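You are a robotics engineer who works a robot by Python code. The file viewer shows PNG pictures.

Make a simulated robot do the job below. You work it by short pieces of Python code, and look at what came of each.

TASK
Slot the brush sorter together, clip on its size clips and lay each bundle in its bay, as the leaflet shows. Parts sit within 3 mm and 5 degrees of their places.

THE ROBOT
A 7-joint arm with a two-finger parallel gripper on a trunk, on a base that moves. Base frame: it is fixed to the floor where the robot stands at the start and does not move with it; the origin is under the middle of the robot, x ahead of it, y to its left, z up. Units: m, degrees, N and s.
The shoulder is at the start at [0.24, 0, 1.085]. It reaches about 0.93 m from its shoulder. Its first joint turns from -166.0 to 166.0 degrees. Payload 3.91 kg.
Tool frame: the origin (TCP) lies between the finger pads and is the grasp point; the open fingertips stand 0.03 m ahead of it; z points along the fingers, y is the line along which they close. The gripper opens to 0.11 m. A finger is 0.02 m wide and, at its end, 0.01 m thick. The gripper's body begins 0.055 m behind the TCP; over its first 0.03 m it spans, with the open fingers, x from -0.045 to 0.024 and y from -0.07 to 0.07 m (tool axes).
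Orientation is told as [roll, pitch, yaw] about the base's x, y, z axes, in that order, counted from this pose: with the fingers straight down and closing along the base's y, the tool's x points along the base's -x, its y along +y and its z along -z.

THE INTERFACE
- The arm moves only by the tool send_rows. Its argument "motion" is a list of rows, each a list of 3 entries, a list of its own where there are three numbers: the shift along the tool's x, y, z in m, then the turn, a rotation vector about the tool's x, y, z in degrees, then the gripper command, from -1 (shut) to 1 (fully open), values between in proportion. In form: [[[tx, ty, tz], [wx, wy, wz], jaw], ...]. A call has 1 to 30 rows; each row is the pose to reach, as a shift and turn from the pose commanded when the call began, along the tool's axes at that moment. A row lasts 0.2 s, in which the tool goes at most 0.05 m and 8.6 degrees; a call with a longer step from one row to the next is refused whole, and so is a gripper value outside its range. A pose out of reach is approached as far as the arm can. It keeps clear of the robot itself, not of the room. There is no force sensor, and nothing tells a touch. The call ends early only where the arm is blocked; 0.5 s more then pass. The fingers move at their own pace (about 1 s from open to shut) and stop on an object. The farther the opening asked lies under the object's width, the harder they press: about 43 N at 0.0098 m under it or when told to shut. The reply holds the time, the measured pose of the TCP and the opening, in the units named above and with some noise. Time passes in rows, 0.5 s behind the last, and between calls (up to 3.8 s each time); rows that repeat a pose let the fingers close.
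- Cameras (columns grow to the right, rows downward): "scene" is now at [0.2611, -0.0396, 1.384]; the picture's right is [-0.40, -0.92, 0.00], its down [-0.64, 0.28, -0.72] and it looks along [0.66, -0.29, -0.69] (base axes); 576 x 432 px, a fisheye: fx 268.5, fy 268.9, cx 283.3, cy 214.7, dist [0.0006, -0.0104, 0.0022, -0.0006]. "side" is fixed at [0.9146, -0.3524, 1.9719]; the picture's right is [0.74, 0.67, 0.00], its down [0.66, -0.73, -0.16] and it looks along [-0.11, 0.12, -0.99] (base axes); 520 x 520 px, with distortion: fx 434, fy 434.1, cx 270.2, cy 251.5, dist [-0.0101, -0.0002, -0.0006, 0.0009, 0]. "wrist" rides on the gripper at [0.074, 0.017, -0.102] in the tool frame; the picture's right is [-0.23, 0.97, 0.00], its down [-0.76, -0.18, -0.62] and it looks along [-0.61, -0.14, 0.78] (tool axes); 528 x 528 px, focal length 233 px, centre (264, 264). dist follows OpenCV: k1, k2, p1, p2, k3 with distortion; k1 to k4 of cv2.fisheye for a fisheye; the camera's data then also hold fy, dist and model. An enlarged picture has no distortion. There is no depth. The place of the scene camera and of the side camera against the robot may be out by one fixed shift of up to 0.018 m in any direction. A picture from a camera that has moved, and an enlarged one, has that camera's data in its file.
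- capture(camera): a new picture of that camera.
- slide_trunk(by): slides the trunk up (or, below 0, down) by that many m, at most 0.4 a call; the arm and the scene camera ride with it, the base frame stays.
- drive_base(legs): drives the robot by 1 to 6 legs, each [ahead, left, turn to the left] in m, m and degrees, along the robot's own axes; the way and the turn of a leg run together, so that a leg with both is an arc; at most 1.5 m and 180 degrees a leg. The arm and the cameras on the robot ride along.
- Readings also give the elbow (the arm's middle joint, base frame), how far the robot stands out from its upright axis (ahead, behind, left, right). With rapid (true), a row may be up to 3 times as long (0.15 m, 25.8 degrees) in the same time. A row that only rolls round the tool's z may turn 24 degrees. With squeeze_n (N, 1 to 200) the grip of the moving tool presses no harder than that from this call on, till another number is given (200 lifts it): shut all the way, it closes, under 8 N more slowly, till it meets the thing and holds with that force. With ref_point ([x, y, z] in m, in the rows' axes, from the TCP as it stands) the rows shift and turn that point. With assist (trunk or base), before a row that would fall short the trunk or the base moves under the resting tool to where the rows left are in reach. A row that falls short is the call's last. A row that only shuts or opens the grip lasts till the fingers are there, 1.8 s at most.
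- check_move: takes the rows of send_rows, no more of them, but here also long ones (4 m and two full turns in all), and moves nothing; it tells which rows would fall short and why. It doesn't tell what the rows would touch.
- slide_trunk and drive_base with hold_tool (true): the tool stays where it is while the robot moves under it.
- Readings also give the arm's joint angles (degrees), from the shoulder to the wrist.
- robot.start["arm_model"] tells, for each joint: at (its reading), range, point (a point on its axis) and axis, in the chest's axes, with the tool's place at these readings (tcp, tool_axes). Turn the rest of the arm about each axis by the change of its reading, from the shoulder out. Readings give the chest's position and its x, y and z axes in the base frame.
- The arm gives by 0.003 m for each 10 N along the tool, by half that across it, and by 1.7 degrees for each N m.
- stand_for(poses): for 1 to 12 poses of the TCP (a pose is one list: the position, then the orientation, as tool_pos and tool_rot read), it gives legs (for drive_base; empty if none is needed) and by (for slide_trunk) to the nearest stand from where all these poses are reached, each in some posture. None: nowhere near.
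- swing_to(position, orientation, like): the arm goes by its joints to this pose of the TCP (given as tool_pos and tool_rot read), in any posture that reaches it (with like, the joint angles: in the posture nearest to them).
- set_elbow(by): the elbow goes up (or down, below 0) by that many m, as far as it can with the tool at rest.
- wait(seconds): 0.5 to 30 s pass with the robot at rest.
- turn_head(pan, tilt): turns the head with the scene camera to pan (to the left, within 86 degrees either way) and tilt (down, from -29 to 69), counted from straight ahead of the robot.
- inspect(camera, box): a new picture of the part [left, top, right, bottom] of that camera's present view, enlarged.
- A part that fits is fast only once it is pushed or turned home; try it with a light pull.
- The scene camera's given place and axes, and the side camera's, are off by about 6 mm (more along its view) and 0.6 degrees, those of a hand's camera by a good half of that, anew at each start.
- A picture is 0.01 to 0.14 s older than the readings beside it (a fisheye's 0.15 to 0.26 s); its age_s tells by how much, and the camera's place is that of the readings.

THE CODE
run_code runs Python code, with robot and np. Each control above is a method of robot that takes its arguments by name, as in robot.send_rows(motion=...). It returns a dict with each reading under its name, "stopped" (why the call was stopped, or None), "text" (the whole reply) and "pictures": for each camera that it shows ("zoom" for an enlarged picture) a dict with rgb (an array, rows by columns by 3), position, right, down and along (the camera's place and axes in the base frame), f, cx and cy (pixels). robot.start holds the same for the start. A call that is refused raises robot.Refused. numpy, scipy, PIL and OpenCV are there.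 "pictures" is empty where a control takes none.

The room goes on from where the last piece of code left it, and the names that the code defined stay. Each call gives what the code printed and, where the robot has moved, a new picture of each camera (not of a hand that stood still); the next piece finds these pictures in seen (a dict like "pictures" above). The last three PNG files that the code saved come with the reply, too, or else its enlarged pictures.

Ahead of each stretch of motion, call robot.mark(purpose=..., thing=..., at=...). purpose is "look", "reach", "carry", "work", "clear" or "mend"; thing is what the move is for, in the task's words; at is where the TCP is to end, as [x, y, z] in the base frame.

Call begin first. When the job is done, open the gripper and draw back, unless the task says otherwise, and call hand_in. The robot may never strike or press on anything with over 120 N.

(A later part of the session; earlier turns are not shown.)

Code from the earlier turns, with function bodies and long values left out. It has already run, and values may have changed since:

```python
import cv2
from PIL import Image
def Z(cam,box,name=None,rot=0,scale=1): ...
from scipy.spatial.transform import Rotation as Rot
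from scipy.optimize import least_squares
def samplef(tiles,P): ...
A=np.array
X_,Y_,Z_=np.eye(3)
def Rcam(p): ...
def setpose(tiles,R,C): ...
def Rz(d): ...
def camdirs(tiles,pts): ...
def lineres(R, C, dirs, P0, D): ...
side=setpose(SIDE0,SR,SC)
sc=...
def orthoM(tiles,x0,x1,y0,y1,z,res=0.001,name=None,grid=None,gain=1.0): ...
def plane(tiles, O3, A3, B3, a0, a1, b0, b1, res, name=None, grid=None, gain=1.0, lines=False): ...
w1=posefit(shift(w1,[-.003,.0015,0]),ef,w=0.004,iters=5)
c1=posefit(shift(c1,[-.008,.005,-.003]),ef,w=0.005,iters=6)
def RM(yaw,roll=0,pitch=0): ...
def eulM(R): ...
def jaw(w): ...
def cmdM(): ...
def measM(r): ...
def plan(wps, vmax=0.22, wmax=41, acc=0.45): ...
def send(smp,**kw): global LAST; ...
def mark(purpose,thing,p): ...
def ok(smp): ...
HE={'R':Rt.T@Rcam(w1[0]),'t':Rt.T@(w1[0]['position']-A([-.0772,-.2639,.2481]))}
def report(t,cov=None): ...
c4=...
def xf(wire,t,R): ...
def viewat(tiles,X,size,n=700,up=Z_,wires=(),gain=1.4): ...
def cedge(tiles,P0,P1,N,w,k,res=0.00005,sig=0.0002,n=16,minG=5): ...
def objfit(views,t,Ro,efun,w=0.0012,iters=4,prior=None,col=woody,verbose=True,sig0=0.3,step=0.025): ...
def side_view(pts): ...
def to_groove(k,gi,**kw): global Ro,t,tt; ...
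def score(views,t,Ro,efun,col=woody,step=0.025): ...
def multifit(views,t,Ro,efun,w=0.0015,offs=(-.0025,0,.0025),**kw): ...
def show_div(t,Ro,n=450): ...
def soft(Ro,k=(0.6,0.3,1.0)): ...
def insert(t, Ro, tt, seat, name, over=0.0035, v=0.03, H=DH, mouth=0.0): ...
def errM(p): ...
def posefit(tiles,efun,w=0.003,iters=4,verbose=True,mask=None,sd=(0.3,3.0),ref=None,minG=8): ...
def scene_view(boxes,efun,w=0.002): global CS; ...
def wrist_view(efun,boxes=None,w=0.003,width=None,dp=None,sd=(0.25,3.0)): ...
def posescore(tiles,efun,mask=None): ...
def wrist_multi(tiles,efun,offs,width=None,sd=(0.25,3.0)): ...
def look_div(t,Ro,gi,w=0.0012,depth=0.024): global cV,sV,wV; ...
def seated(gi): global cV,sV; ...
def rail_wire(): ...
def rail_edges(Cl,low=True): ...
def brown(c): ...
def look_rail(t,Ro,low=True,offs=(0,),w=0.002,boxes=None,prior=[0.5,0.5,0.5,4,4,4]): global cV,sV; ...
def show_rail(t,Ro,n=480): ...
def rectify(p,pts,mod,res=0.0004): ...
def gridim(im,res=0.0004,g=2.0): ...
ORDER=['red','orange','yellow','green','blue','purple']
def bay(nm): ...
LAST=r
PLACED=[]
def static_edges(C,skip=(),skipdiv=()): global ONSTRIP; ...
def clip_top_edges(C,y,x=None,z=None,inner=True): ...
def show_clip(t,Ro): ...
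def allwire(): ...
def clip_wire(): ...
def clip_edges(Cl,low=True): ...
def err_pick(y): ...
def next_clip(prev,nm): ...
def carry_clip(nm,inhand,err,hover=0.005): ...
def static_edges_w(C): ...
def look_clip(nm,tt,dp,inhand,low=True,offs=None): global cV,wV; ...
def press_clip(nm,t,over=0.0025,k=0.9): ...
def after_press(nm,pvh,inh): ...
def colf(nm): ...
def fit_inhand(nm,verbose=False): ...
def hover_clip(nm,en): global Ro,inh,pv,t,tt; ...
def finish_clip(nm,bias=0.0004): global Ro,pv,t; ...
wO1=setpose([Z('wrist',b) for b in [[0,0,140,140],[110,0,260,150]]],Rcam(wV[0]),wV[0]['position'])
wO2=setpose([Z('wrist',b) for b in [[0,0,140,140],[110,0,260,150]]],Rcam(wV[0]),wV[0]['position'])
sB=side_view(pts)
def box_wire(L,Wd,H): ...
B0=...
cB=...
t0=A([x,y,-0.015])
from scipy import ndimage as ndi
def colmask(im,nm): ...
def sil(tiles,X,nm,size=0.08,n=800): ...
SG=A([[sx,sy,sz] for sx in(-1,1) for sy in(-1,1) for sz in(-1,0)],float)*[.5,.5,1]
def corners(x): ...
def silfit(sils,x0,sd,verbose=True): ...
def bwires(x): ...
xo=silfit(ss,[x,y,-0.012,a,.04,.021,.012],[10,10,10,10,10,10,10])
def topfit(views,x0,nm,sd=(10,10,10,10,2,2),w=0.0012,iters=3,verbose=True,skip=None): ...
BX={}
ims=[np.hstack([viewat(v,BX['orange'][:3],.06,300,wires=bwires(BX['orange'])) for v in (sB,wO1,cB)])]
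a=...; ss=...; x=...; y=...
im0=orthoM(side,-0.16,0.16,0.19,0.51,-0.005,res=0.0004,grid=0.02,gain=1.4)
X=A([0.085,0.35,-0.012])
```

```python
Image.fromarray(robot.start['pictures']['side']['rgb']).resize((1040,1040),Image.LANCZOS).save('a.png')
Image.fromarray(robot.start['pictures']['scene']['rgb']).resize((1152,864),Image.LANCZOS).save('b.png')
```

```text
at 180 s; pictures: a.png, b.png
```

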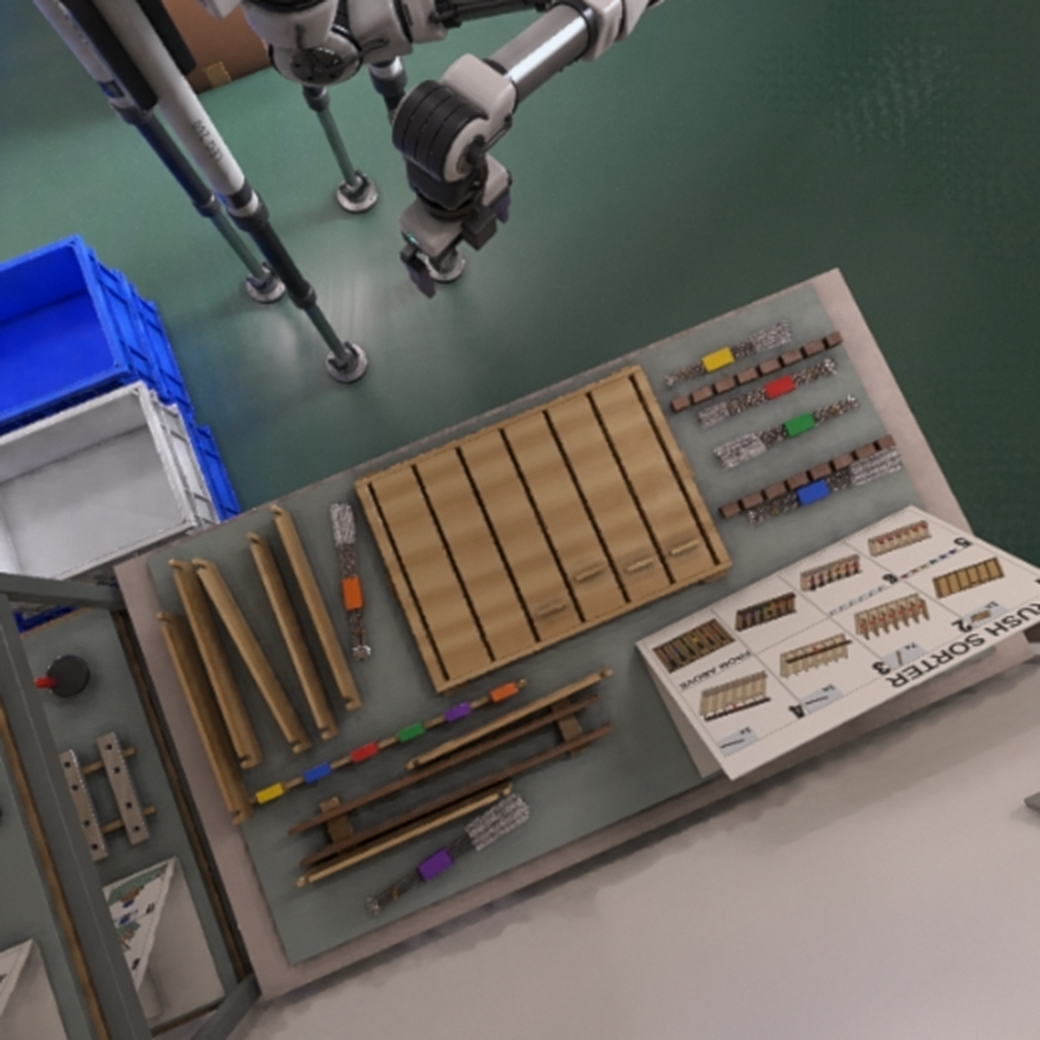

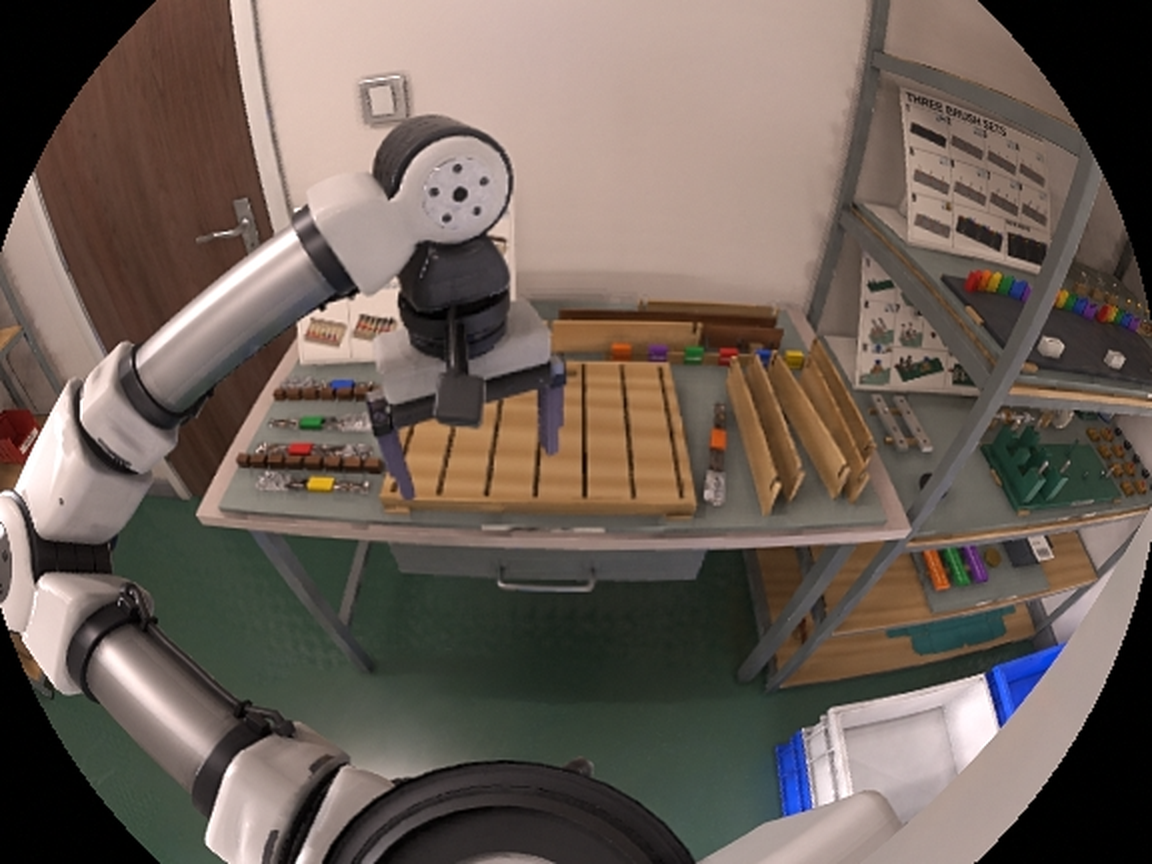

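```python
def along(tiles,x,z=None,u0=-0.11,u1=0.15,v=0.024,res=0.0002):
    c=A([x[0],x[1],x[2]-0.005 if z is None else z]);R=Rz(x[3])
    us=np.arange(u0,u1,res);vs=np.arange(v,-v,-res)
    P=c+us[None,:,None]*R[:,0]+vs[:,None,None]*R[:,1]
    im=np.clip(samplef(tiles,P)*1.4,0,255).astype(np.uint8).copy()
    for u in np.arange(np.ceil(u0/0.01)*0.01,u1,0.01):
        k=int(round((u-u0)/res));cv2.line(im,(k,0),(k,14),(0,255,255),1);cv2.putText(im,'%d'%round(u*1e3),(k-10,26),0,0.35,(0,255,255),1)
    return im
Image.fromarray(np.vstack([along(sB,BX[nm]) for nm in ORDER])).save('a.png')
sF=side_view([[x,y,0.01] for x in(0.1,-0.02,-0.11) for y in(0.15,0.03,-0.08,-0.16)])
orthoM(sF,0.05,0.15,-0.21,0.21,0.012,res=0.00025,name='b.png',grid=0.01,gain=2.0)
Image.fromarray(np.vstack([np.hstack([orthoM(v,0.06,0.125,0.31,0.40,z,res=0.00016,grid=0.01,gain=1.4) for v in (sB,sc)]) for z in(-0.0055,)]+[np.hstack([orthoM(v,-0.095,-0.03,0.33,0.42,z,res=0.00016,grid=0.01,gain=1.4) for v in (sB,sc)]) for z in(-0.0055,)])).save('c.png')
```

```text
at 180 s; pictures: a.png, b.png, c.png
```

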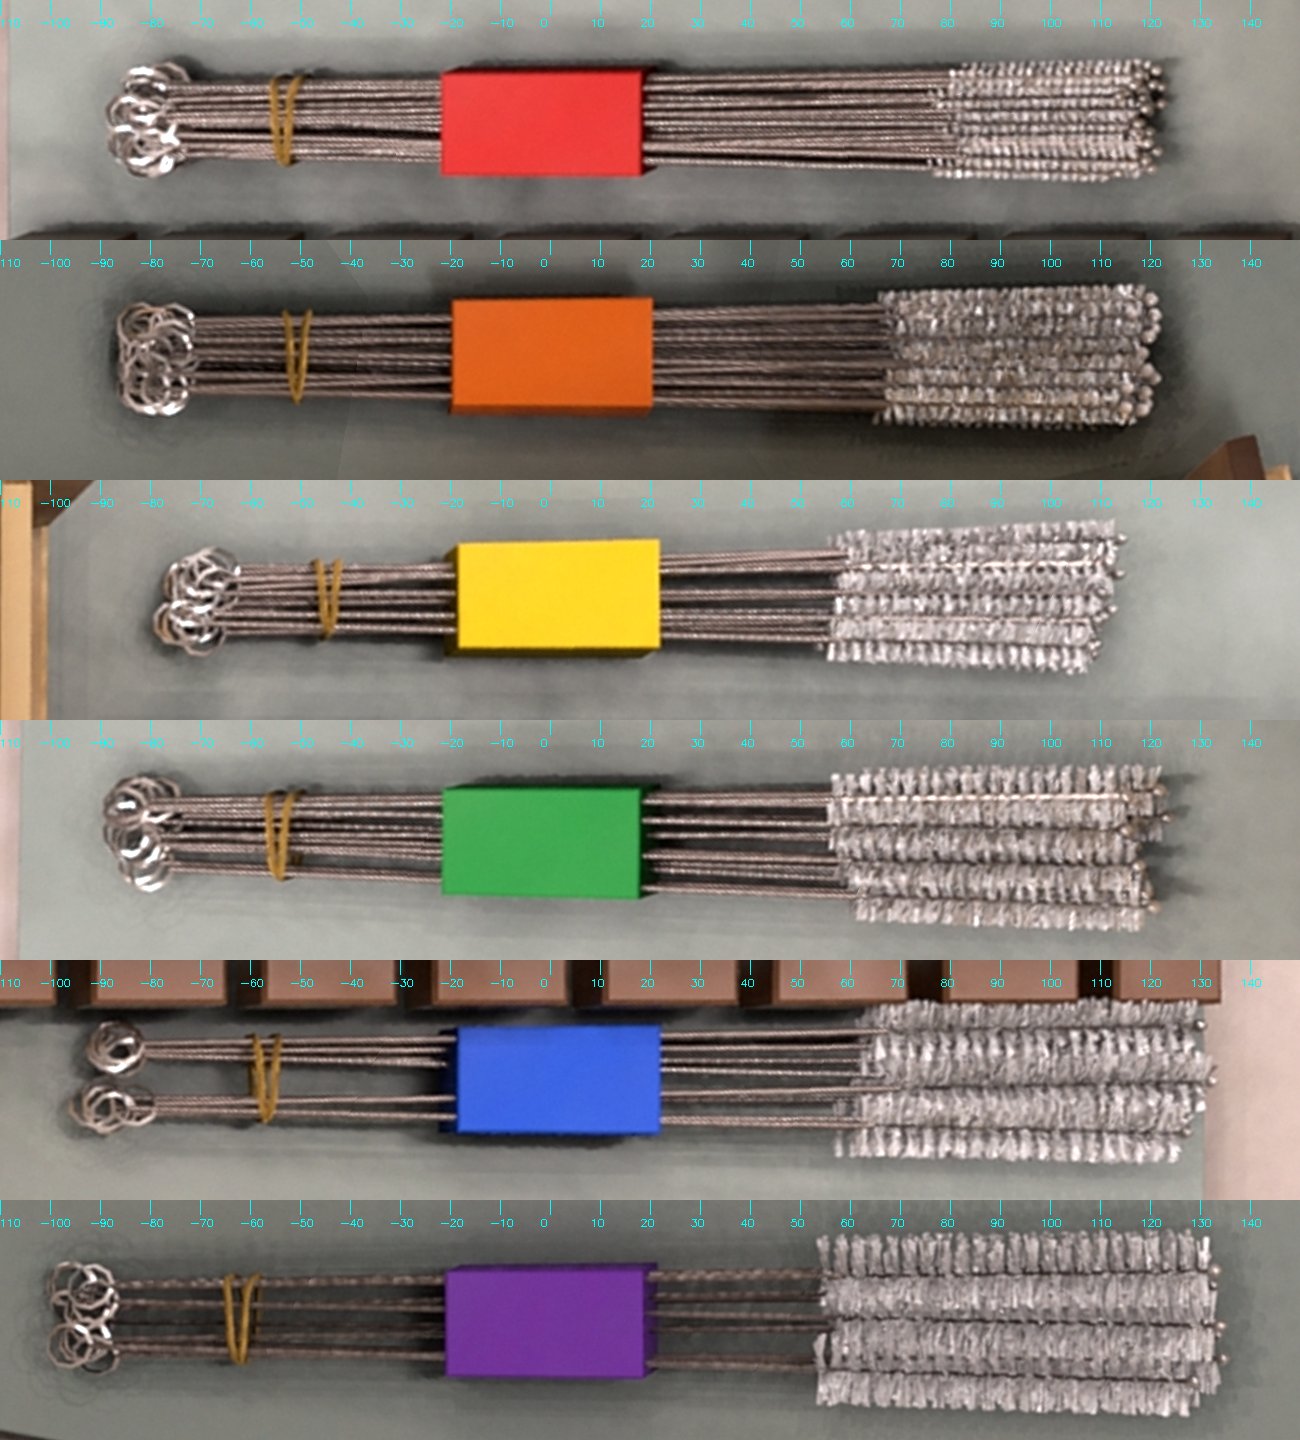

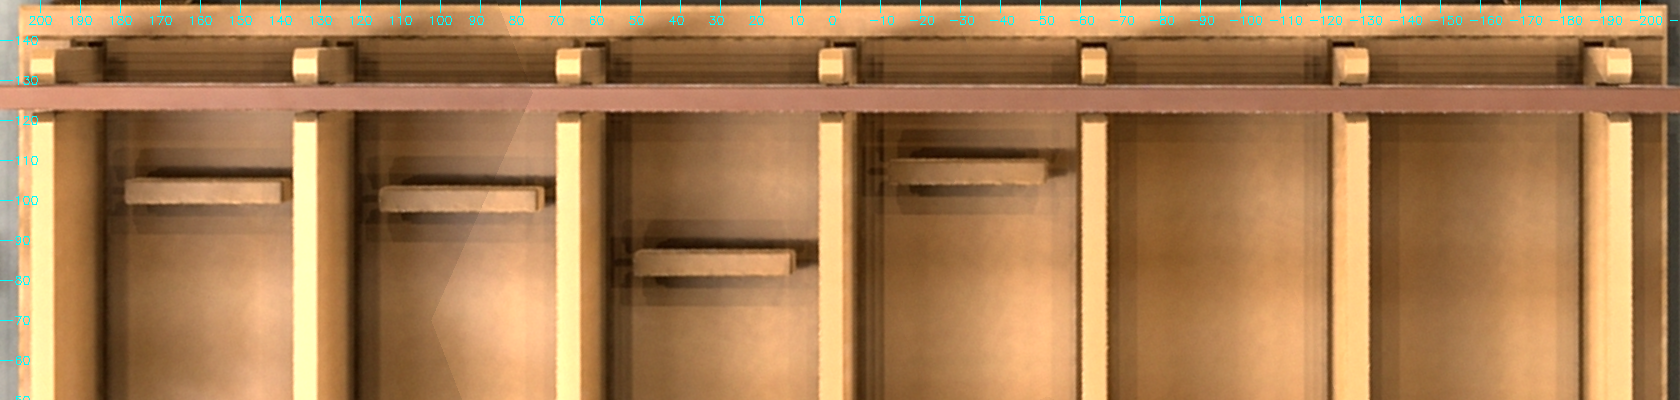

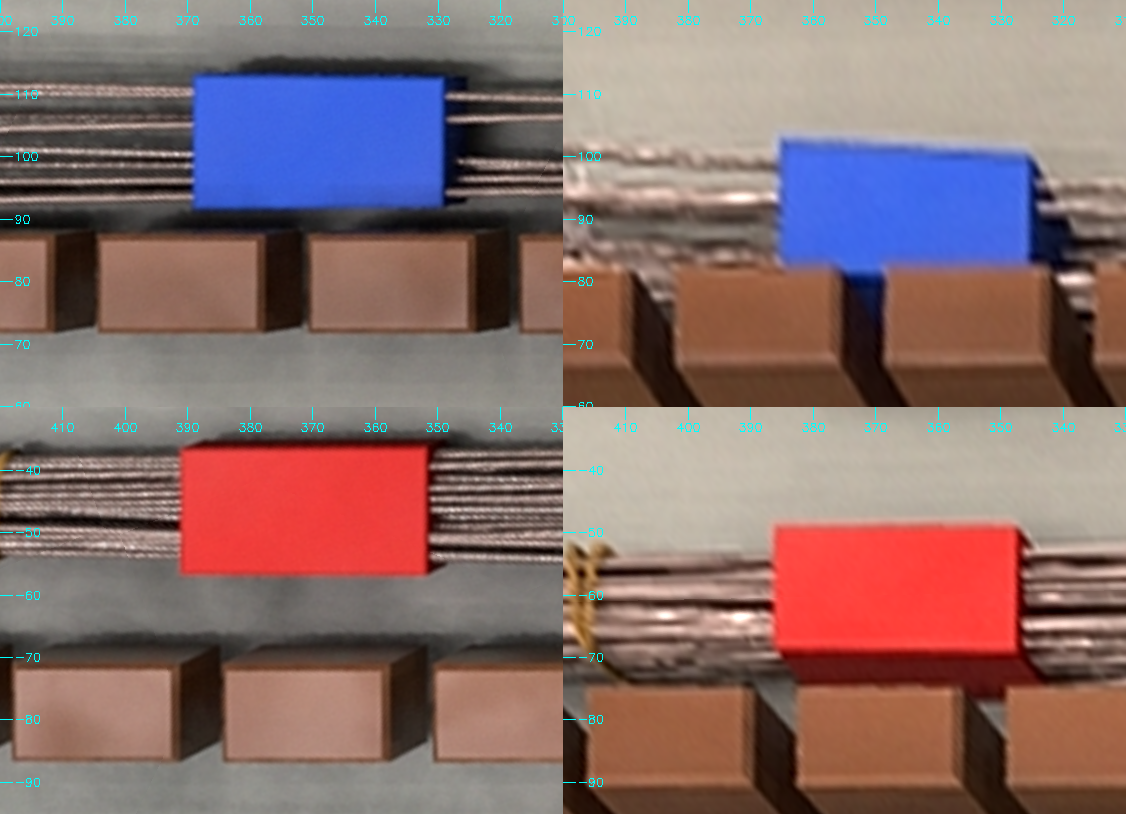

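```python
X=A([0.102,0.37,-0.012])
i1=viewat(sc,X,.22,1100);i2=viewat(c4,X,.22,1100)
Image.fromarray(i1[250:850]).save('a.png');Image.fromarray(i2[150:850]).save('b.png')
Image.fromarray(viewat(sB,[0.102,0.43,-0.012],.14,1000)[200:800]).save('c.png')
```

```text
at 180 s; pictures: a.png, b.png, c.png
```

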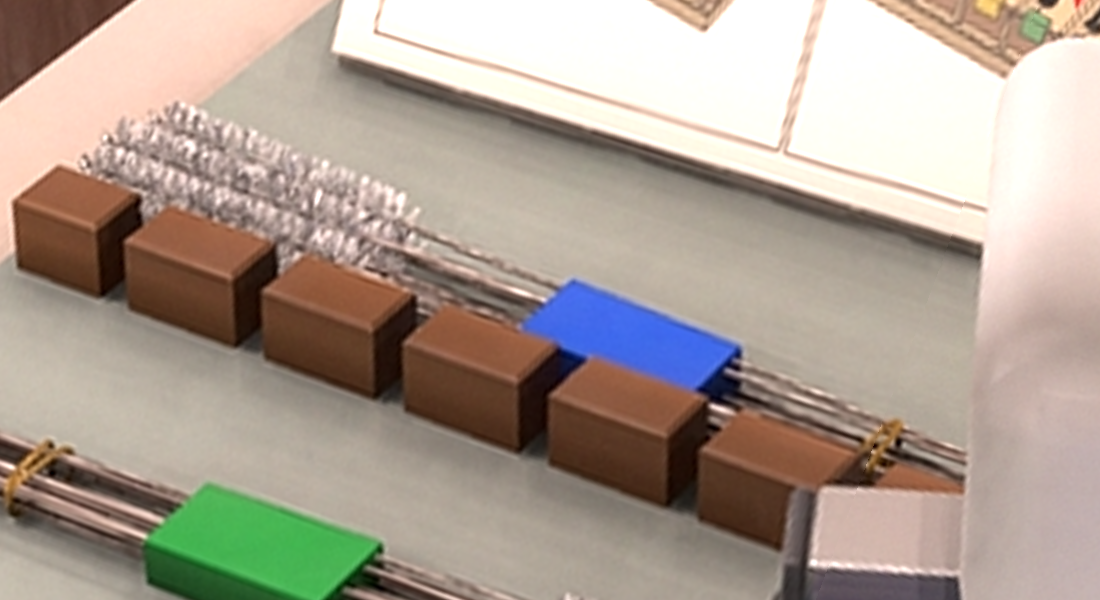

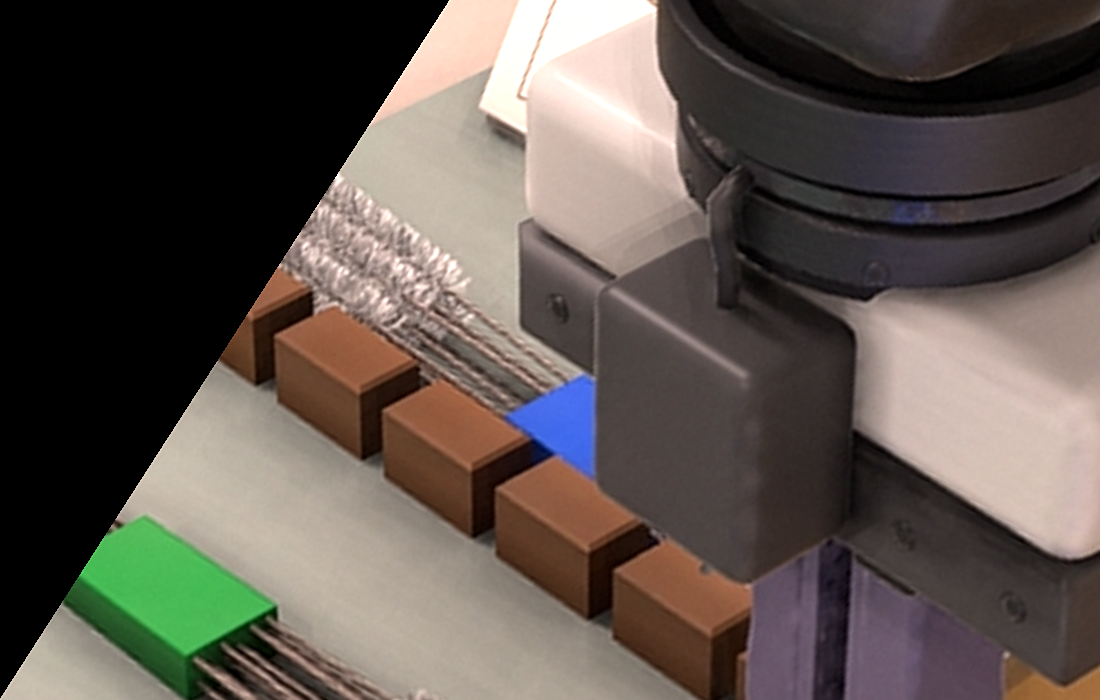

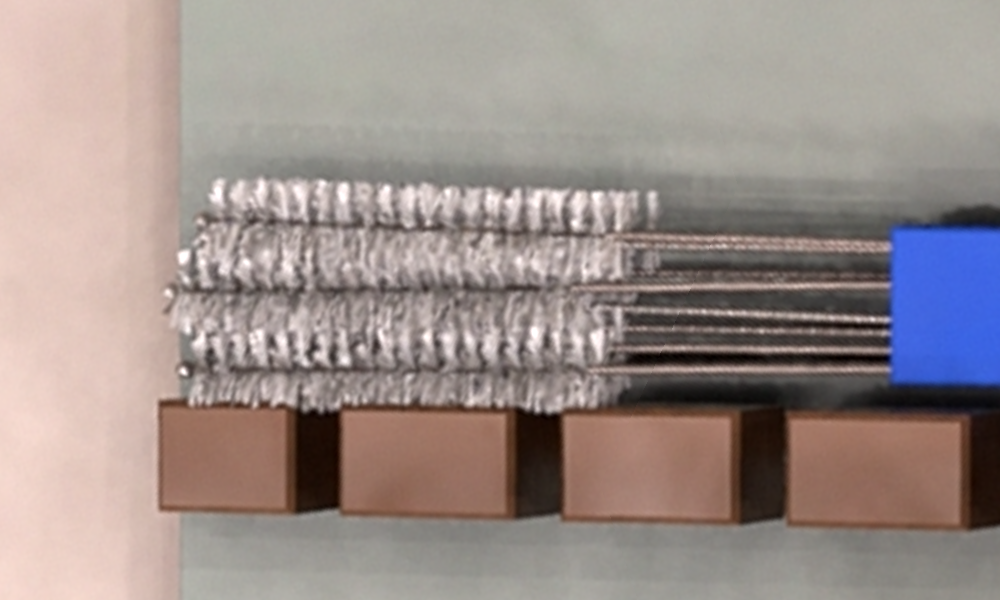

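```python
SL,SW=0.040,0.021
def sleeve_top(C=None,ks=(0,1,2,3)):
    tp=[A([-SL/2,-SW/2,0]),A([SL/2,-SW/2,0]),A([SL/2,SW/2,0]),A([-SL/2,SW/2,0])]
    return [(tp[k]+(tp[(k+1)%4]-tp[k])*.08,tp[(k+1)%4]-(tp[(k+1)%4]-tp[k])*.08,1.0) for k in ks]
def sleeve_wire(H=0.011): return xf(box_wire(SL,SW,H),A([0,0,-H/2]),np.eye(3))
def pyr(R): return Rot.from_matrix(R).as_euler('ZYX',degrees=True).round(2)
BP={};ims=[]
for nm,vs in(('orange',[sB,wO1,wO2]),('purple',[sB,cB]),('yellow',[sB,sc]),('red',[sB,sc]),('green',[sB,c4,sc]),('blue',[sB,sc])):
    x=BX[nm];R0=Rz(x[3])@Rot.from_euler('y',-2 if nm=='blue' else 0,degrees=True).as_matrix()
    t_,R_=objfit([(v,None) for v in vs],x[:3],R0,sleeve_top,col=colf(nm),w=0.001,iters=4,prior=[.5,4,4,5,5,5] if abs(np.cos(np.radians(x[3])))>.7 else [4,.5,4,5,5,5],step=0.006)
    BP[nm]=(t_,R_);print(nm,pyr(R_))
    ims.append(np.hstack([viewat(v,t_,.055,400,wires=xf(sleeve_wire(),t_,R_)) for v in vs[:2]]))
Image.fromarray(np.hstack([np.vstack(ims[:3]),np.vstack(ims[3:])])).save('a.png')
```

```text
obj t [ -14.87 -264.36  -13.45] rot [  0.17   1.51 166.57] sd [0.07 0.05 0.17] [0.61 0.38 0.28] {0: (12, 0.38), 1: (14, 0.03), 2: (10, 0.12)}
orange [166.57  -1.51   0.18]
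obj t [ 343.42 -291.85  -13.21] rot [  3.69   0.42 101.44] sd [0.07 0.08 0.08] [0.4  0.33 0.29] {0: (14, 0.06), 1: (11, 0.03)}
purple [101.44  -3.7   -0.32]
obj t [-116.79  313.84  -15.98] rot [ 6.500e-01 -6.000e-02  9.037e+01] sd [0.05 0.08 0.09] [0.34 0.42 0.26] {0: (14, 0.05), 1: (14, 0.06)}
yellow [ 9.037e+01 -6.500e-01 -7.000e-02]
obj t [-48.31 375.67 -16.74] rot [ -0.33   1.67 269.66] sd [0.05 0.11 0.09] [0.41 0.41 0.31] {0: (12, 0.08), 1: (14, 0.06)}
red [-90.34  -0.34  -1.67]
obj t [ 10.43 377.45 -15.34] rot [ -1.49  -1.46 -88.96] sd [0.05 0.11 0.08] [0.35 0.39 0.29] {0: (11, 0.03), 1: (2, 0.46), 2: (13, 0.04)}
green [-88.96  -1.52   1.43]
obj t [102.01 352.18 -14.35] rot [ 2.79 -0.31 89.7 ] sd [0.06 0.09 0.1 ] [0.33 0.44 0.3 ] {0: (14, 0.05), 1: (10, 0.04)}
blue [89.7  -2.79 -0.29]
at 180 s; pictures: a.png
```

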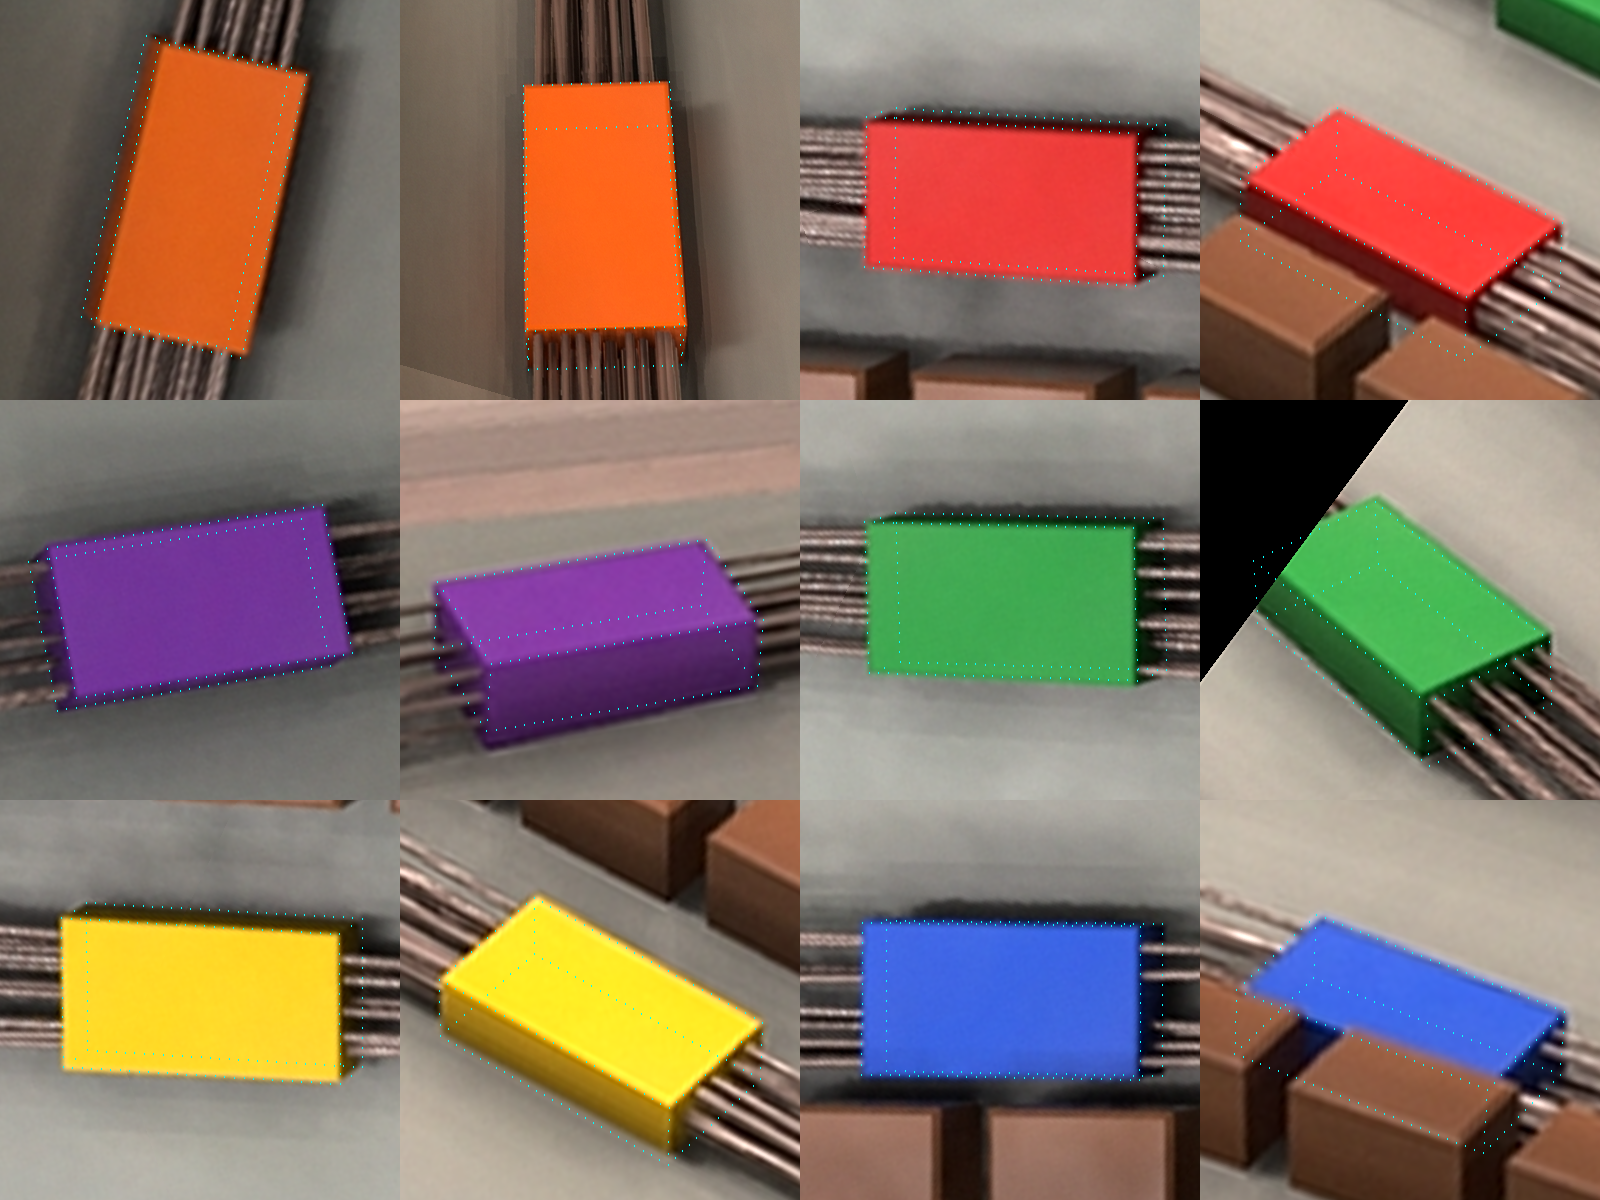

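```python
def quad(tl,t,R,nm,w=0.0009):
    tp=[t+R@A([sx*SL/2,sy*SW/2,0]) for sx,sy in((-1,-1),(1,-1),(1,1),(-1,1))];C=tl[0]['position'];n=R[:,2];ls=[]
    for k in range(4):
        a,b=tp[k],tp[(k+1)%4];D=(b-a)/np.linalg.norm(b-a);N=np.cross(n,D)
        e=cedge(tl,a+(b-a)*.08,b-(b-a)*.08,N,w,8 if k%2==0 else 5)
        P=A([R.T@(q[0]-t) for q in e])[:,:2]
        ls.append(np.polyfit(P[:,0],P[:,1],1) if k%2==0 else A([0,np.median(P[:,0])]))
    return ls
SLV={}
for nm in ORDER:
    t_,R_=BP[nm];e=pyr(R_);R_=Rot.from_euler('ZY',e[:2],degrees=True).as_matrix();ls=quad(sB,t_,R_,nm)
    L=ls[1][1]-ls[3][1];wm=ls[2][1]-ls[0][1];tap=(ls[2][0]-ls[0][0])*0.04;dy=np.degrees((ls[2][0]+ls[0][0])/2)
    t_=t_+R_@A([(ls[1][1]+ls[3][1])/2,(ls[2][1]+ls[0][1])/2,0]);R_=Rz(dy)@R_
    SLV[nm]=dict(t=t_,R=R_,L=L,w=wm,tap=tap)
    print(nm,(t_*1e3).round(1),pyr(R_),'L %.1f w %.1f taper %.2f'%(L*1e3,wm*1e3,tap*1e3))
# easel
i1=orthoM(side,0.14,0.42,0.0,0.56,0.0,res=0.0007,grid=0.05);i2=orthoM(sc,0.14,0.42,0.0,0.56,0.0,res=0.0007,grid=0.05)
Image.fromarray(np.vstack([i1,i2])).save('a.png')
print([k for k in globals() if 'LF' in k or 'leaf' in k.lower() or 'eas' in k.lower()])
```

```text
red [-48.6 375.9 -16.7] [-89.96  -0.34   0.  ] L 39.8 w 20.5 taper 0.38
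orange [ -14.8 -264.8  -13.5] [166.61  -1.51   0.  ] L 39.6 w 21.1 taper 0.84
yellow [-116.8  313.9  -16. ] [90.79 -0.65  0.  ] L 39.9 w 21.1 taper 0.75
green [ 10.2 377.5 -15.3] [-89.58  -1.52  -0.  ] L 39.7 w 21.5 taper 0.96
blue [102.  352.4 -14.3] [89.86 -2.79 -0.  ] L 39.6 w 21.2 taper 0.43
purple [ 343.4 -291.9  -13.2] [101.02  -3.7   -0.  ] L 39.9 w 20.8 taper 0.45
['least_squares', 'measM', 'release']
at 180 s; pictures: a.png
```

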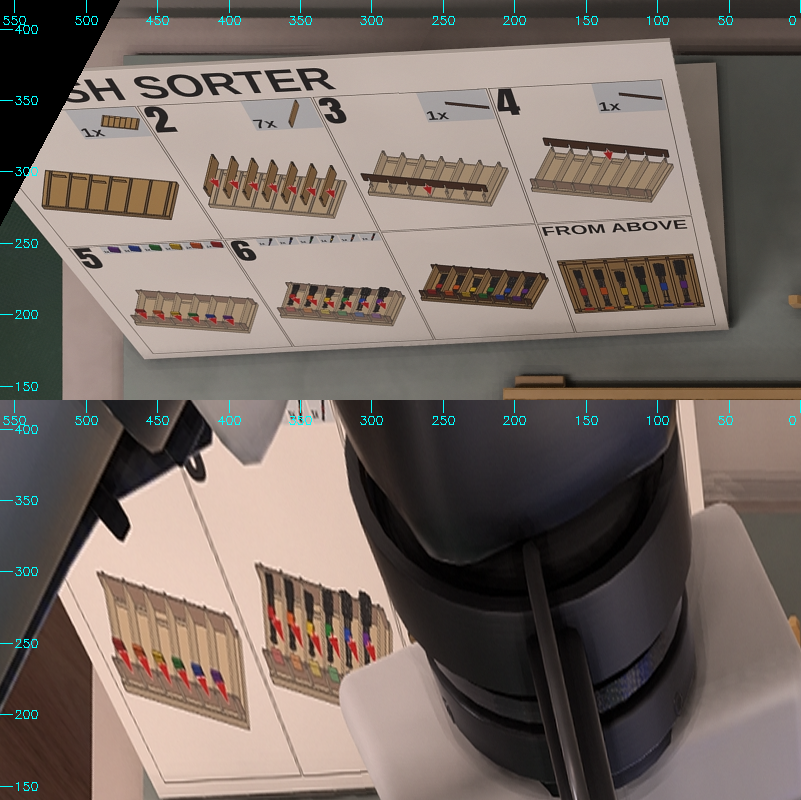

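```python
MAT=-0.0255
def byaw(nm): return float(pyr(SLV[nm]['R'])[0])
p,R=cmdM()
e0=A([-0.001,-0.0035,0.003])
g=A([*SLV['orange']['t'][:2],MAT+0.0015+0.03])-e0;Rg=RM(byaw('orange')-180+0.26)
mark('clear','purple size clip',p+[0,-0.001,0.003])
send([(p+[0,-0.001,0.003],R,0.026)]);PLACED.append('purple')
p,R=cmdM()
smp=plan([dict(p=[p[0],p[1],0.108],blend=0.012,v=0.15),dict(p=[g[0],g[1],0.085],R=Rg,w=0.034,blend=0.025),dict(p=g,v=0.11)])
print(len(smp),ok(smp))
if ok(smp):
    mark('reach','orange bundle',g);r=send(smp)
```

```text
t 181.1 rows 1 stopped None | cmd [-127.3 -155.8   73.2] [ 0.    0.   90.26] | meas-cmd [ 0.8 -2.6  3.5] [-0.3   0.2   0.04] w 0.026 q [-75.3, 95.1, 83.5, 139.8, 81.5, 90.0, 24.7] chest z 1.0787
19 True
t 185.3 rows 19 stopped None | cmd [ -13.8 -261.3    3. ] [  0.     0.   -13.13] | meas-cmd [-1.2 -3.4  3.5] [-0.54  0.33  0.33] w 0.0339 q [-48.5, 85.2, 92.4, 118.0, 94.9, 89.8, 123.1] chest z 1.0844
at 185 s; pictures: scene, wrist, side
```

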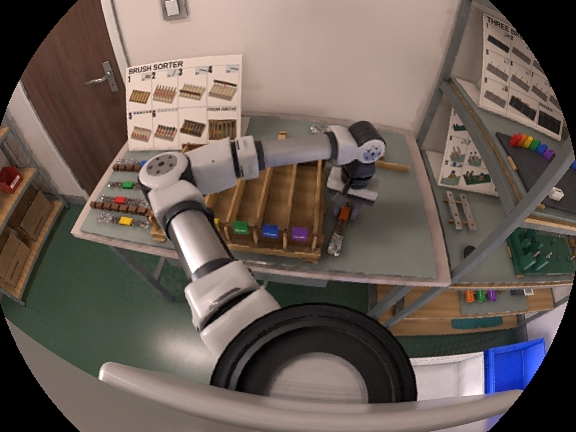

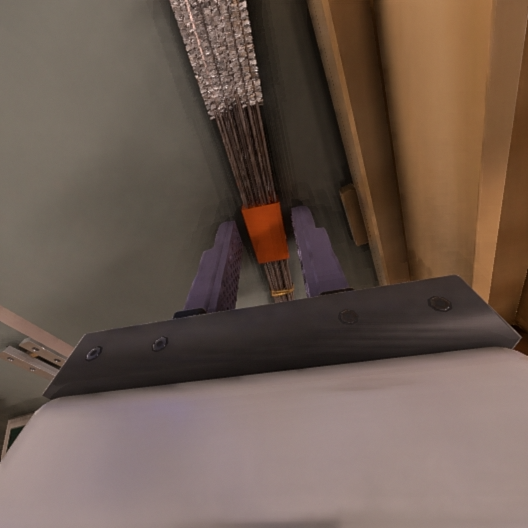

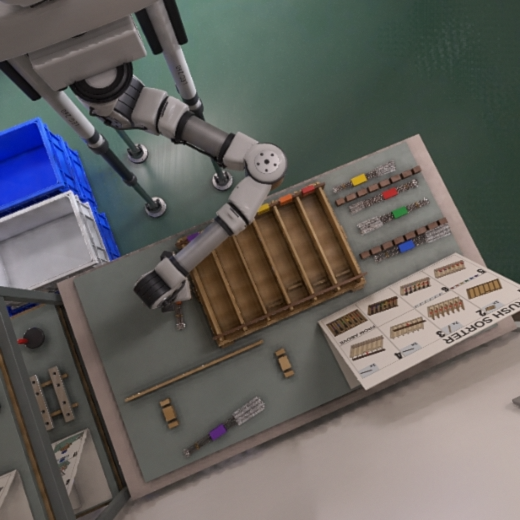

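```python
def slv_pts(nm):
    s=SLV[nm];L,w,tp=0.0398,s['w'],s['tap']
    return [A([-L/2,-(w-tp/2)/2,0]),A([L/2,-(w+tp/2)/2,0]),A([L/2,(w+tp/2)/2,0]),A([-L/2,(w-tp/2)/2,0])]
def slv_edges(nm,ks=(0,1,2,3),part=(0,1)):
    tp=slv_pts(nm);E=[]
    for k in ks:
        a,b=tp[k],tp[(k+1)%4];f0,f1=(.08,.92)
        if k==0: f0,f1=max(.05,part[0]),min(.95,part[1])
        if k==2: f0,f1=max(.05,1-part[1]),min(.95,1-part[0])
        E.append((a+(b-a)*f0,a+(b-a)*f1,1.0))
    return lambda C:E
def slv_wire(nm):
    tp=slv_pts(nm);H=SLV[nm]['t'][2]-MAT
    return [(tp[k],tp[(k+1)%4]) for k in range(4)]+[(q,q-Z_*H) for q in tp]
def wrist_at(p,R,boxes=([215,170,315,270],[190,140,340,290])):
    return setpose([Z('wrist',b) for b in boxes][::-1],R@HE['R'],p+R@HE['t'])
def slv_search(v,nm,t0,R0,ks=(0,1,2,3),part=(0,1),sdz=3,rng=(-.004,0,.004),sdr=1.0):
    best=None;ef=slv_edges(nm,ks,part)
    s=sil(v,t0,nm,size=0.07,n=500)
    # start from the silhouette's middle
    q=s['pr'](A([t0+R0@x for x in slv_pts(nm)]));cen=(s['h'].max(0)+s['h'].min(0))/2-(q.max(0)+q.min(0))/2
    J=np.stack([(s['pr'](t0+d*1e-3)-s['pr'](t0))/1e-3 for d in(X_,Y_)],1);d=np.linalg.solve(J,cen)
    t1=t0+A([d[0],d[1],0])
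    return objfit([(v,None)],t1,R0,ef,col=colf(nm),w=0.002,iters=5,prior=[.3,.3,sdr,10,10,sdz],step=0.005)
def look_pick(nm,dz=0.0015):
    global wP
    pm,Rm_=measM(LAST);p,R=cmdM();pm=pm+Z_*dz
    wP=wrist_at(pm,Rm_);t_,R_=slv_search(wP,nm,SLV[nm]['t'],SLV[nm]['R'])
    pv=pm-(t_-SLV[nm]['t']);rel=Rm_.T@(t_-pm)
    print('true tool',(pv*1e3).round(2),'true-cmd',((pv-p)*1e3).round(2),'| sleeve top in tool',(rel*1e3).round(2),'yaw diff',round((pyr(R_)[0]-eulM(Rm_)[2]+90)%180-90,2),'| tips over mat',round((pv[2]-0.03-MAT)*1e3,2))
    Image.fromarray(viewat(wP,t_,.07,700,wires=xf(slv_wire(nm),t_,R_))).save('a.png');return pv,rel
pv,rel=look_pick('orange')
wV=wrist_view(static_edges,dp=pv-cmdM()[0],width=0.034,w=0.002);_=report(wV)
```

```text
obj t [ -15.03 -264.01  -12.84] rot [  0.34   1.43 166.77] sd [10.7   2.68  1.56] [0.36 0.36 0.23] {0: (14, 0.02)}
true tool [ -14.69 -265.61    7.38] true-cmd [-0.92 -4.26  4.38] | sleeve top in tool [ 0.17  0.94 20.83] yaw diff -0.43 | tips over mat 2.88
n 2 med 0.006 out 0 sd [0.248 0.25  0.249] [3.   1.46 1.91] C [-0.0801 -0.2343  0.1101]
vis tool [ -14.68 -265.36    8.55] [  0.21   0.19 -13.13] | vis-cmd [-0.91 -4.01  5.55] [0.21 0.19 0.  ] | vis-meas [ 0.28 -0.59  2.05] [ 0.75 -0.14 -0.33]
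at 185 s; pictures: a.png
```

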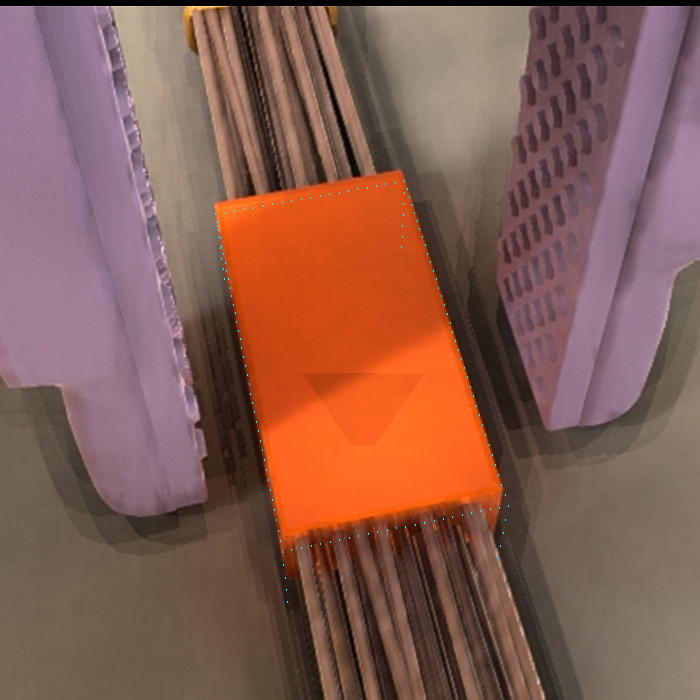

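```python
t_=A([-15.03,-264.01,-12.84])*1e-3;R_=SLV['orange']['R'];C=wP[0]['position']
for a,b,wt in slv_edges('orange')(None):
    P0,P1=t_+R_@a,t_+R_@b;D=(P1-P0)/np.linalg.norm(P1-P0);N=np.cross(D,(P0+P1)/2-C);N/=np.linalg.norm(N)
    print([(round(q[1]*1e3,2),round(q[2]),q[3].round(),q[4].round()) for q in cedge(wP,P0,P1,N,0.002,3)])
```

```text
[(np.float64(-0.04), 61, array([67., 58., 50.], dtype=float32), array([154.,  53.,   5.], dtype=float32)), (np.float64(-0.06), 70, array([31., 19., 13.], dtype=float32), array([130.,  43.,   5.], dtype=float32)), (np.float64(0.13), 93, array([35., 24., 17.], dtype=float32), array([178.,  66.,  14.], dtype=float32))]
[(np.float64(1.28), 54, array([84., 38., 22.], dtype=float32), array([181.,  69.,  17.], dtype=float32)), (np.float64(1.38), 58, array([89., 38., 19.], dtype=float32), array([186.,  72.,  22.], dtype=float32)), (np.float64(1.22), 46, array([90., 42., 25.], dtype=float32), array([178.,  67.,  11.], dtype=float32))]
[(np.float64(-0.0), 111, array([38., 28., 23.], dtype=float32), array([180.,  70.,  19.], dtype=float32)), (np.float64(-0.01), 98, array([34., 26., 20.], dtype=float32), array([162.,  62.,  18.], dtype=float32)), (np.float64(0.01), 74, array([46., 35., 29.], dtype=float32), array([144.,  53.,  15.], dtype=float32))]
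[(np.float64(-1.24), 66, array([67., 53., 44.], dtype=float32), array([158.,  60.,  19.], dtype=float32)), (np.float64(-1.18), 66, array([73., 54., 45.], dtype=float32), array([166.,  63.,  19.], dtype=float32)), (np.float64(-1.15), 94, array([72., 53., 44.], dtype=float32), array([203.,  81.,  25.], dtype=float32))]
at 185 s; pictures: none, as the robot has not moved
```

```python
def slvfit(views,nm,t,Ro,ef,prior=(.3,.3,1,10,10,3),w=0.002,iters=5,verbose=True,cf=None):
    t=A(t,float);t00=t.copy();R00=Ro.copy();cf=cf or colf(nm)
    for it in range(iters):
        ob=[]
        for tl in views:
            C=tl[0]['position']
            for a,b,wt in ef(None):
                P0,P1=t+Ro@a,t+Ro@b;L=np.linalg.norm(b-a);D=(P1-P0)/L;N=np.cross(D,(P0+P1)/2-C);N/=np.linalg.norm(N)
                e=[x for x in cedge(tl,P0,P1,N,w,max(1,int(L/0.005))) if cf(x[3]) or cf(x[4])]
                if e: ob.append((Rcam(tl[0]),C,camdirs(tl,[x[0] for x in e]),a,(b-a)/L,wt))
        def f(x):
            R=Rot.from_rotvec(np.radians(x[:3])).as_matrix()@Ro;tt=t+x[3:]*1e-3
            r=[lineres(Rc,C,d,tt+R@a,R@D)*1e3*wt for Rc,C,d,a,D,wt in ob]
            r.append(np.degrees(Rot.from_matrix(R@R00.T).as_rotvec())/A(prior[:3])*0.1);r.append((tt-t00)*1e3/A(prior[3:])*0.1)
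            return np.concatenate(r)
        s=least_squares(f,np.zeros(6),loss='soft_l1' if it<3 else 'cauchy',f_scale=0.5 if it<2 else 0.15,diff_step=None)
        Ro=Rot.from_rotvec(np.radians(s.x[:3])).as_matrix()@Ro;t=t+s.x[3:]*1e-3;w=max(0.0007,w*0.75)
    if verbose: print('sleeve',(t*1e3).round(2),pyr(Ro),'edges',[len(o[2]) for o in ob],'med',np.median(np.abs(s.fun[:-6])).round(2))
    return t,Ro
def slv_search(v,nm,t0,R0,ks=(0,1,2,3),part=(0,1),sdz=3,sdr=1.0,sdp=.3):
    ef=slv_edges(nm,ks,part);s=sil(v,t0,nm,size=0.07,n=500)
    q=s['pr'](A([t0+R0@x for x in slv_pts(nm)]));cen=(s['h'].max(0)+s['h'].min(0))/2-(q.max(0)+q.min(0))/2
    J=np.stack([(s['pr'](t0+d*1e-3)-s['pr'](t0))/1e-3 for d in(X_,Y_)],1);d=np.linalg.solve(J,cen)
    d-=R0[:2,0]*0.0012
    return slvfit([v],nm,t0+A([d[0],d[1],0]),R0,ef,prior=[sdp,sdp,sdr,10,10,sdz],w=0.0025)
def wrist_at(p,R,boxes=([195,160,335,300],)):
    return setpose([Z('wrist',b) for b in boxes],R@HE['R'],p+R@HE['t'])
pv,rel=look_pick('orange')
```

```text
sleeve [ -13.54 -264.37  -12.98] [ 1.6679e+02 -1.3200e+00 -2.0000e-02] edges [7, 3, 7, 3] med 0.03
true tool [ -16.19 -265.25    7.52] true-cmd [-2.42 -3.9   4.52] | sleeve top in tool [-1.37  0.92 20.97] yaw diff -0.41 | tips over mat 3.02
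at 185 s; pictures: a.png
```

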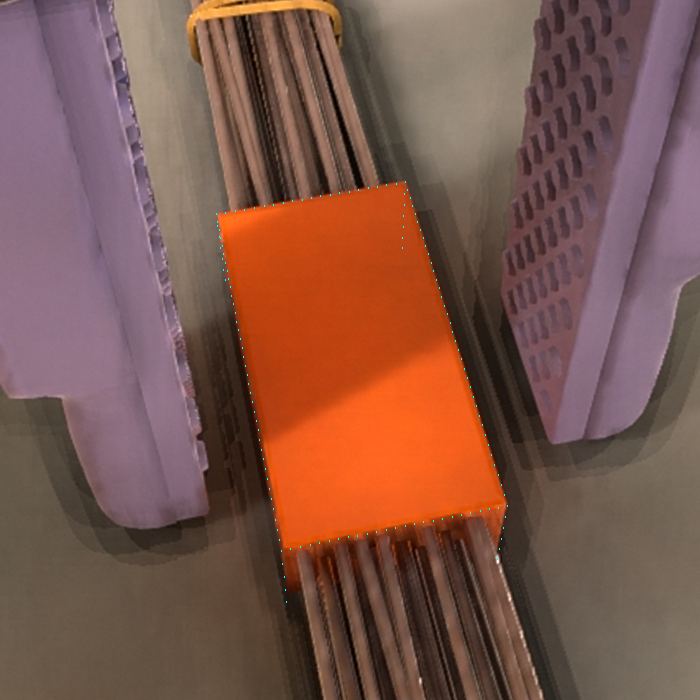

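```python
def grip(nm):
    global RELT,RELR
    p,R=cmdM();mark('reach',nm+' bundle',p);r=send([(p,R,0.0)])
    return inhand(nm)
def inhand(nm,name='a.png'):
    global RELT,RELR,wP
    pm,Rm_=measM(LAST);wP=wrist_at(pm,Rm_)
    R0=Rm_@RELR
    t_,R_=slvfit([wP],nm,pm+Rm_@RELT,R0,slv_edges(nm),prior=[.6,.6,1,3,2,0.5],w=0.0018)
    RELT=Rm_.T@(t_-pm);RELR=Rm_.T@R_
    print('sleeve top in tool',(RELT*1e3).round(2),'yaw diff',round((pyr(R_)[0]-eulM(Rm_)[2]+90)%180-90,2))
    if name: Image.fromarray(viewat(wP,t_,.07,700,wires=xf(slv_wire(nm),t_,R_))).save(name)
RELT=A([rel[0],0,rel[2]]);RELR=measM(LAST)[1].T@SLV['orange']['R']
grip('orange')
```

```text
t 186.1 rows 1 stopped None | cmd [ -13.8 -261.3    3. ] [  0.     0.   -13.13] | meas-cmd [-0.7 -3.3  3.4] [-0.54  0.33  0.33] w 0.02 q [-48.5, 85.2, 92.4, 118.0, 94.9, 89.8, 123.1] chest z 1.0844
sleeve [ -13.85 -264.82  -15.14] [166.82  -0.5   -0.33] edges [3, 3, 6, 3] med 0.05
sleeve top in tool [-0.71  0.19 21.53] yaw diff -0.38
at 186 s; pictures: scene, wrist, side, a.png
```

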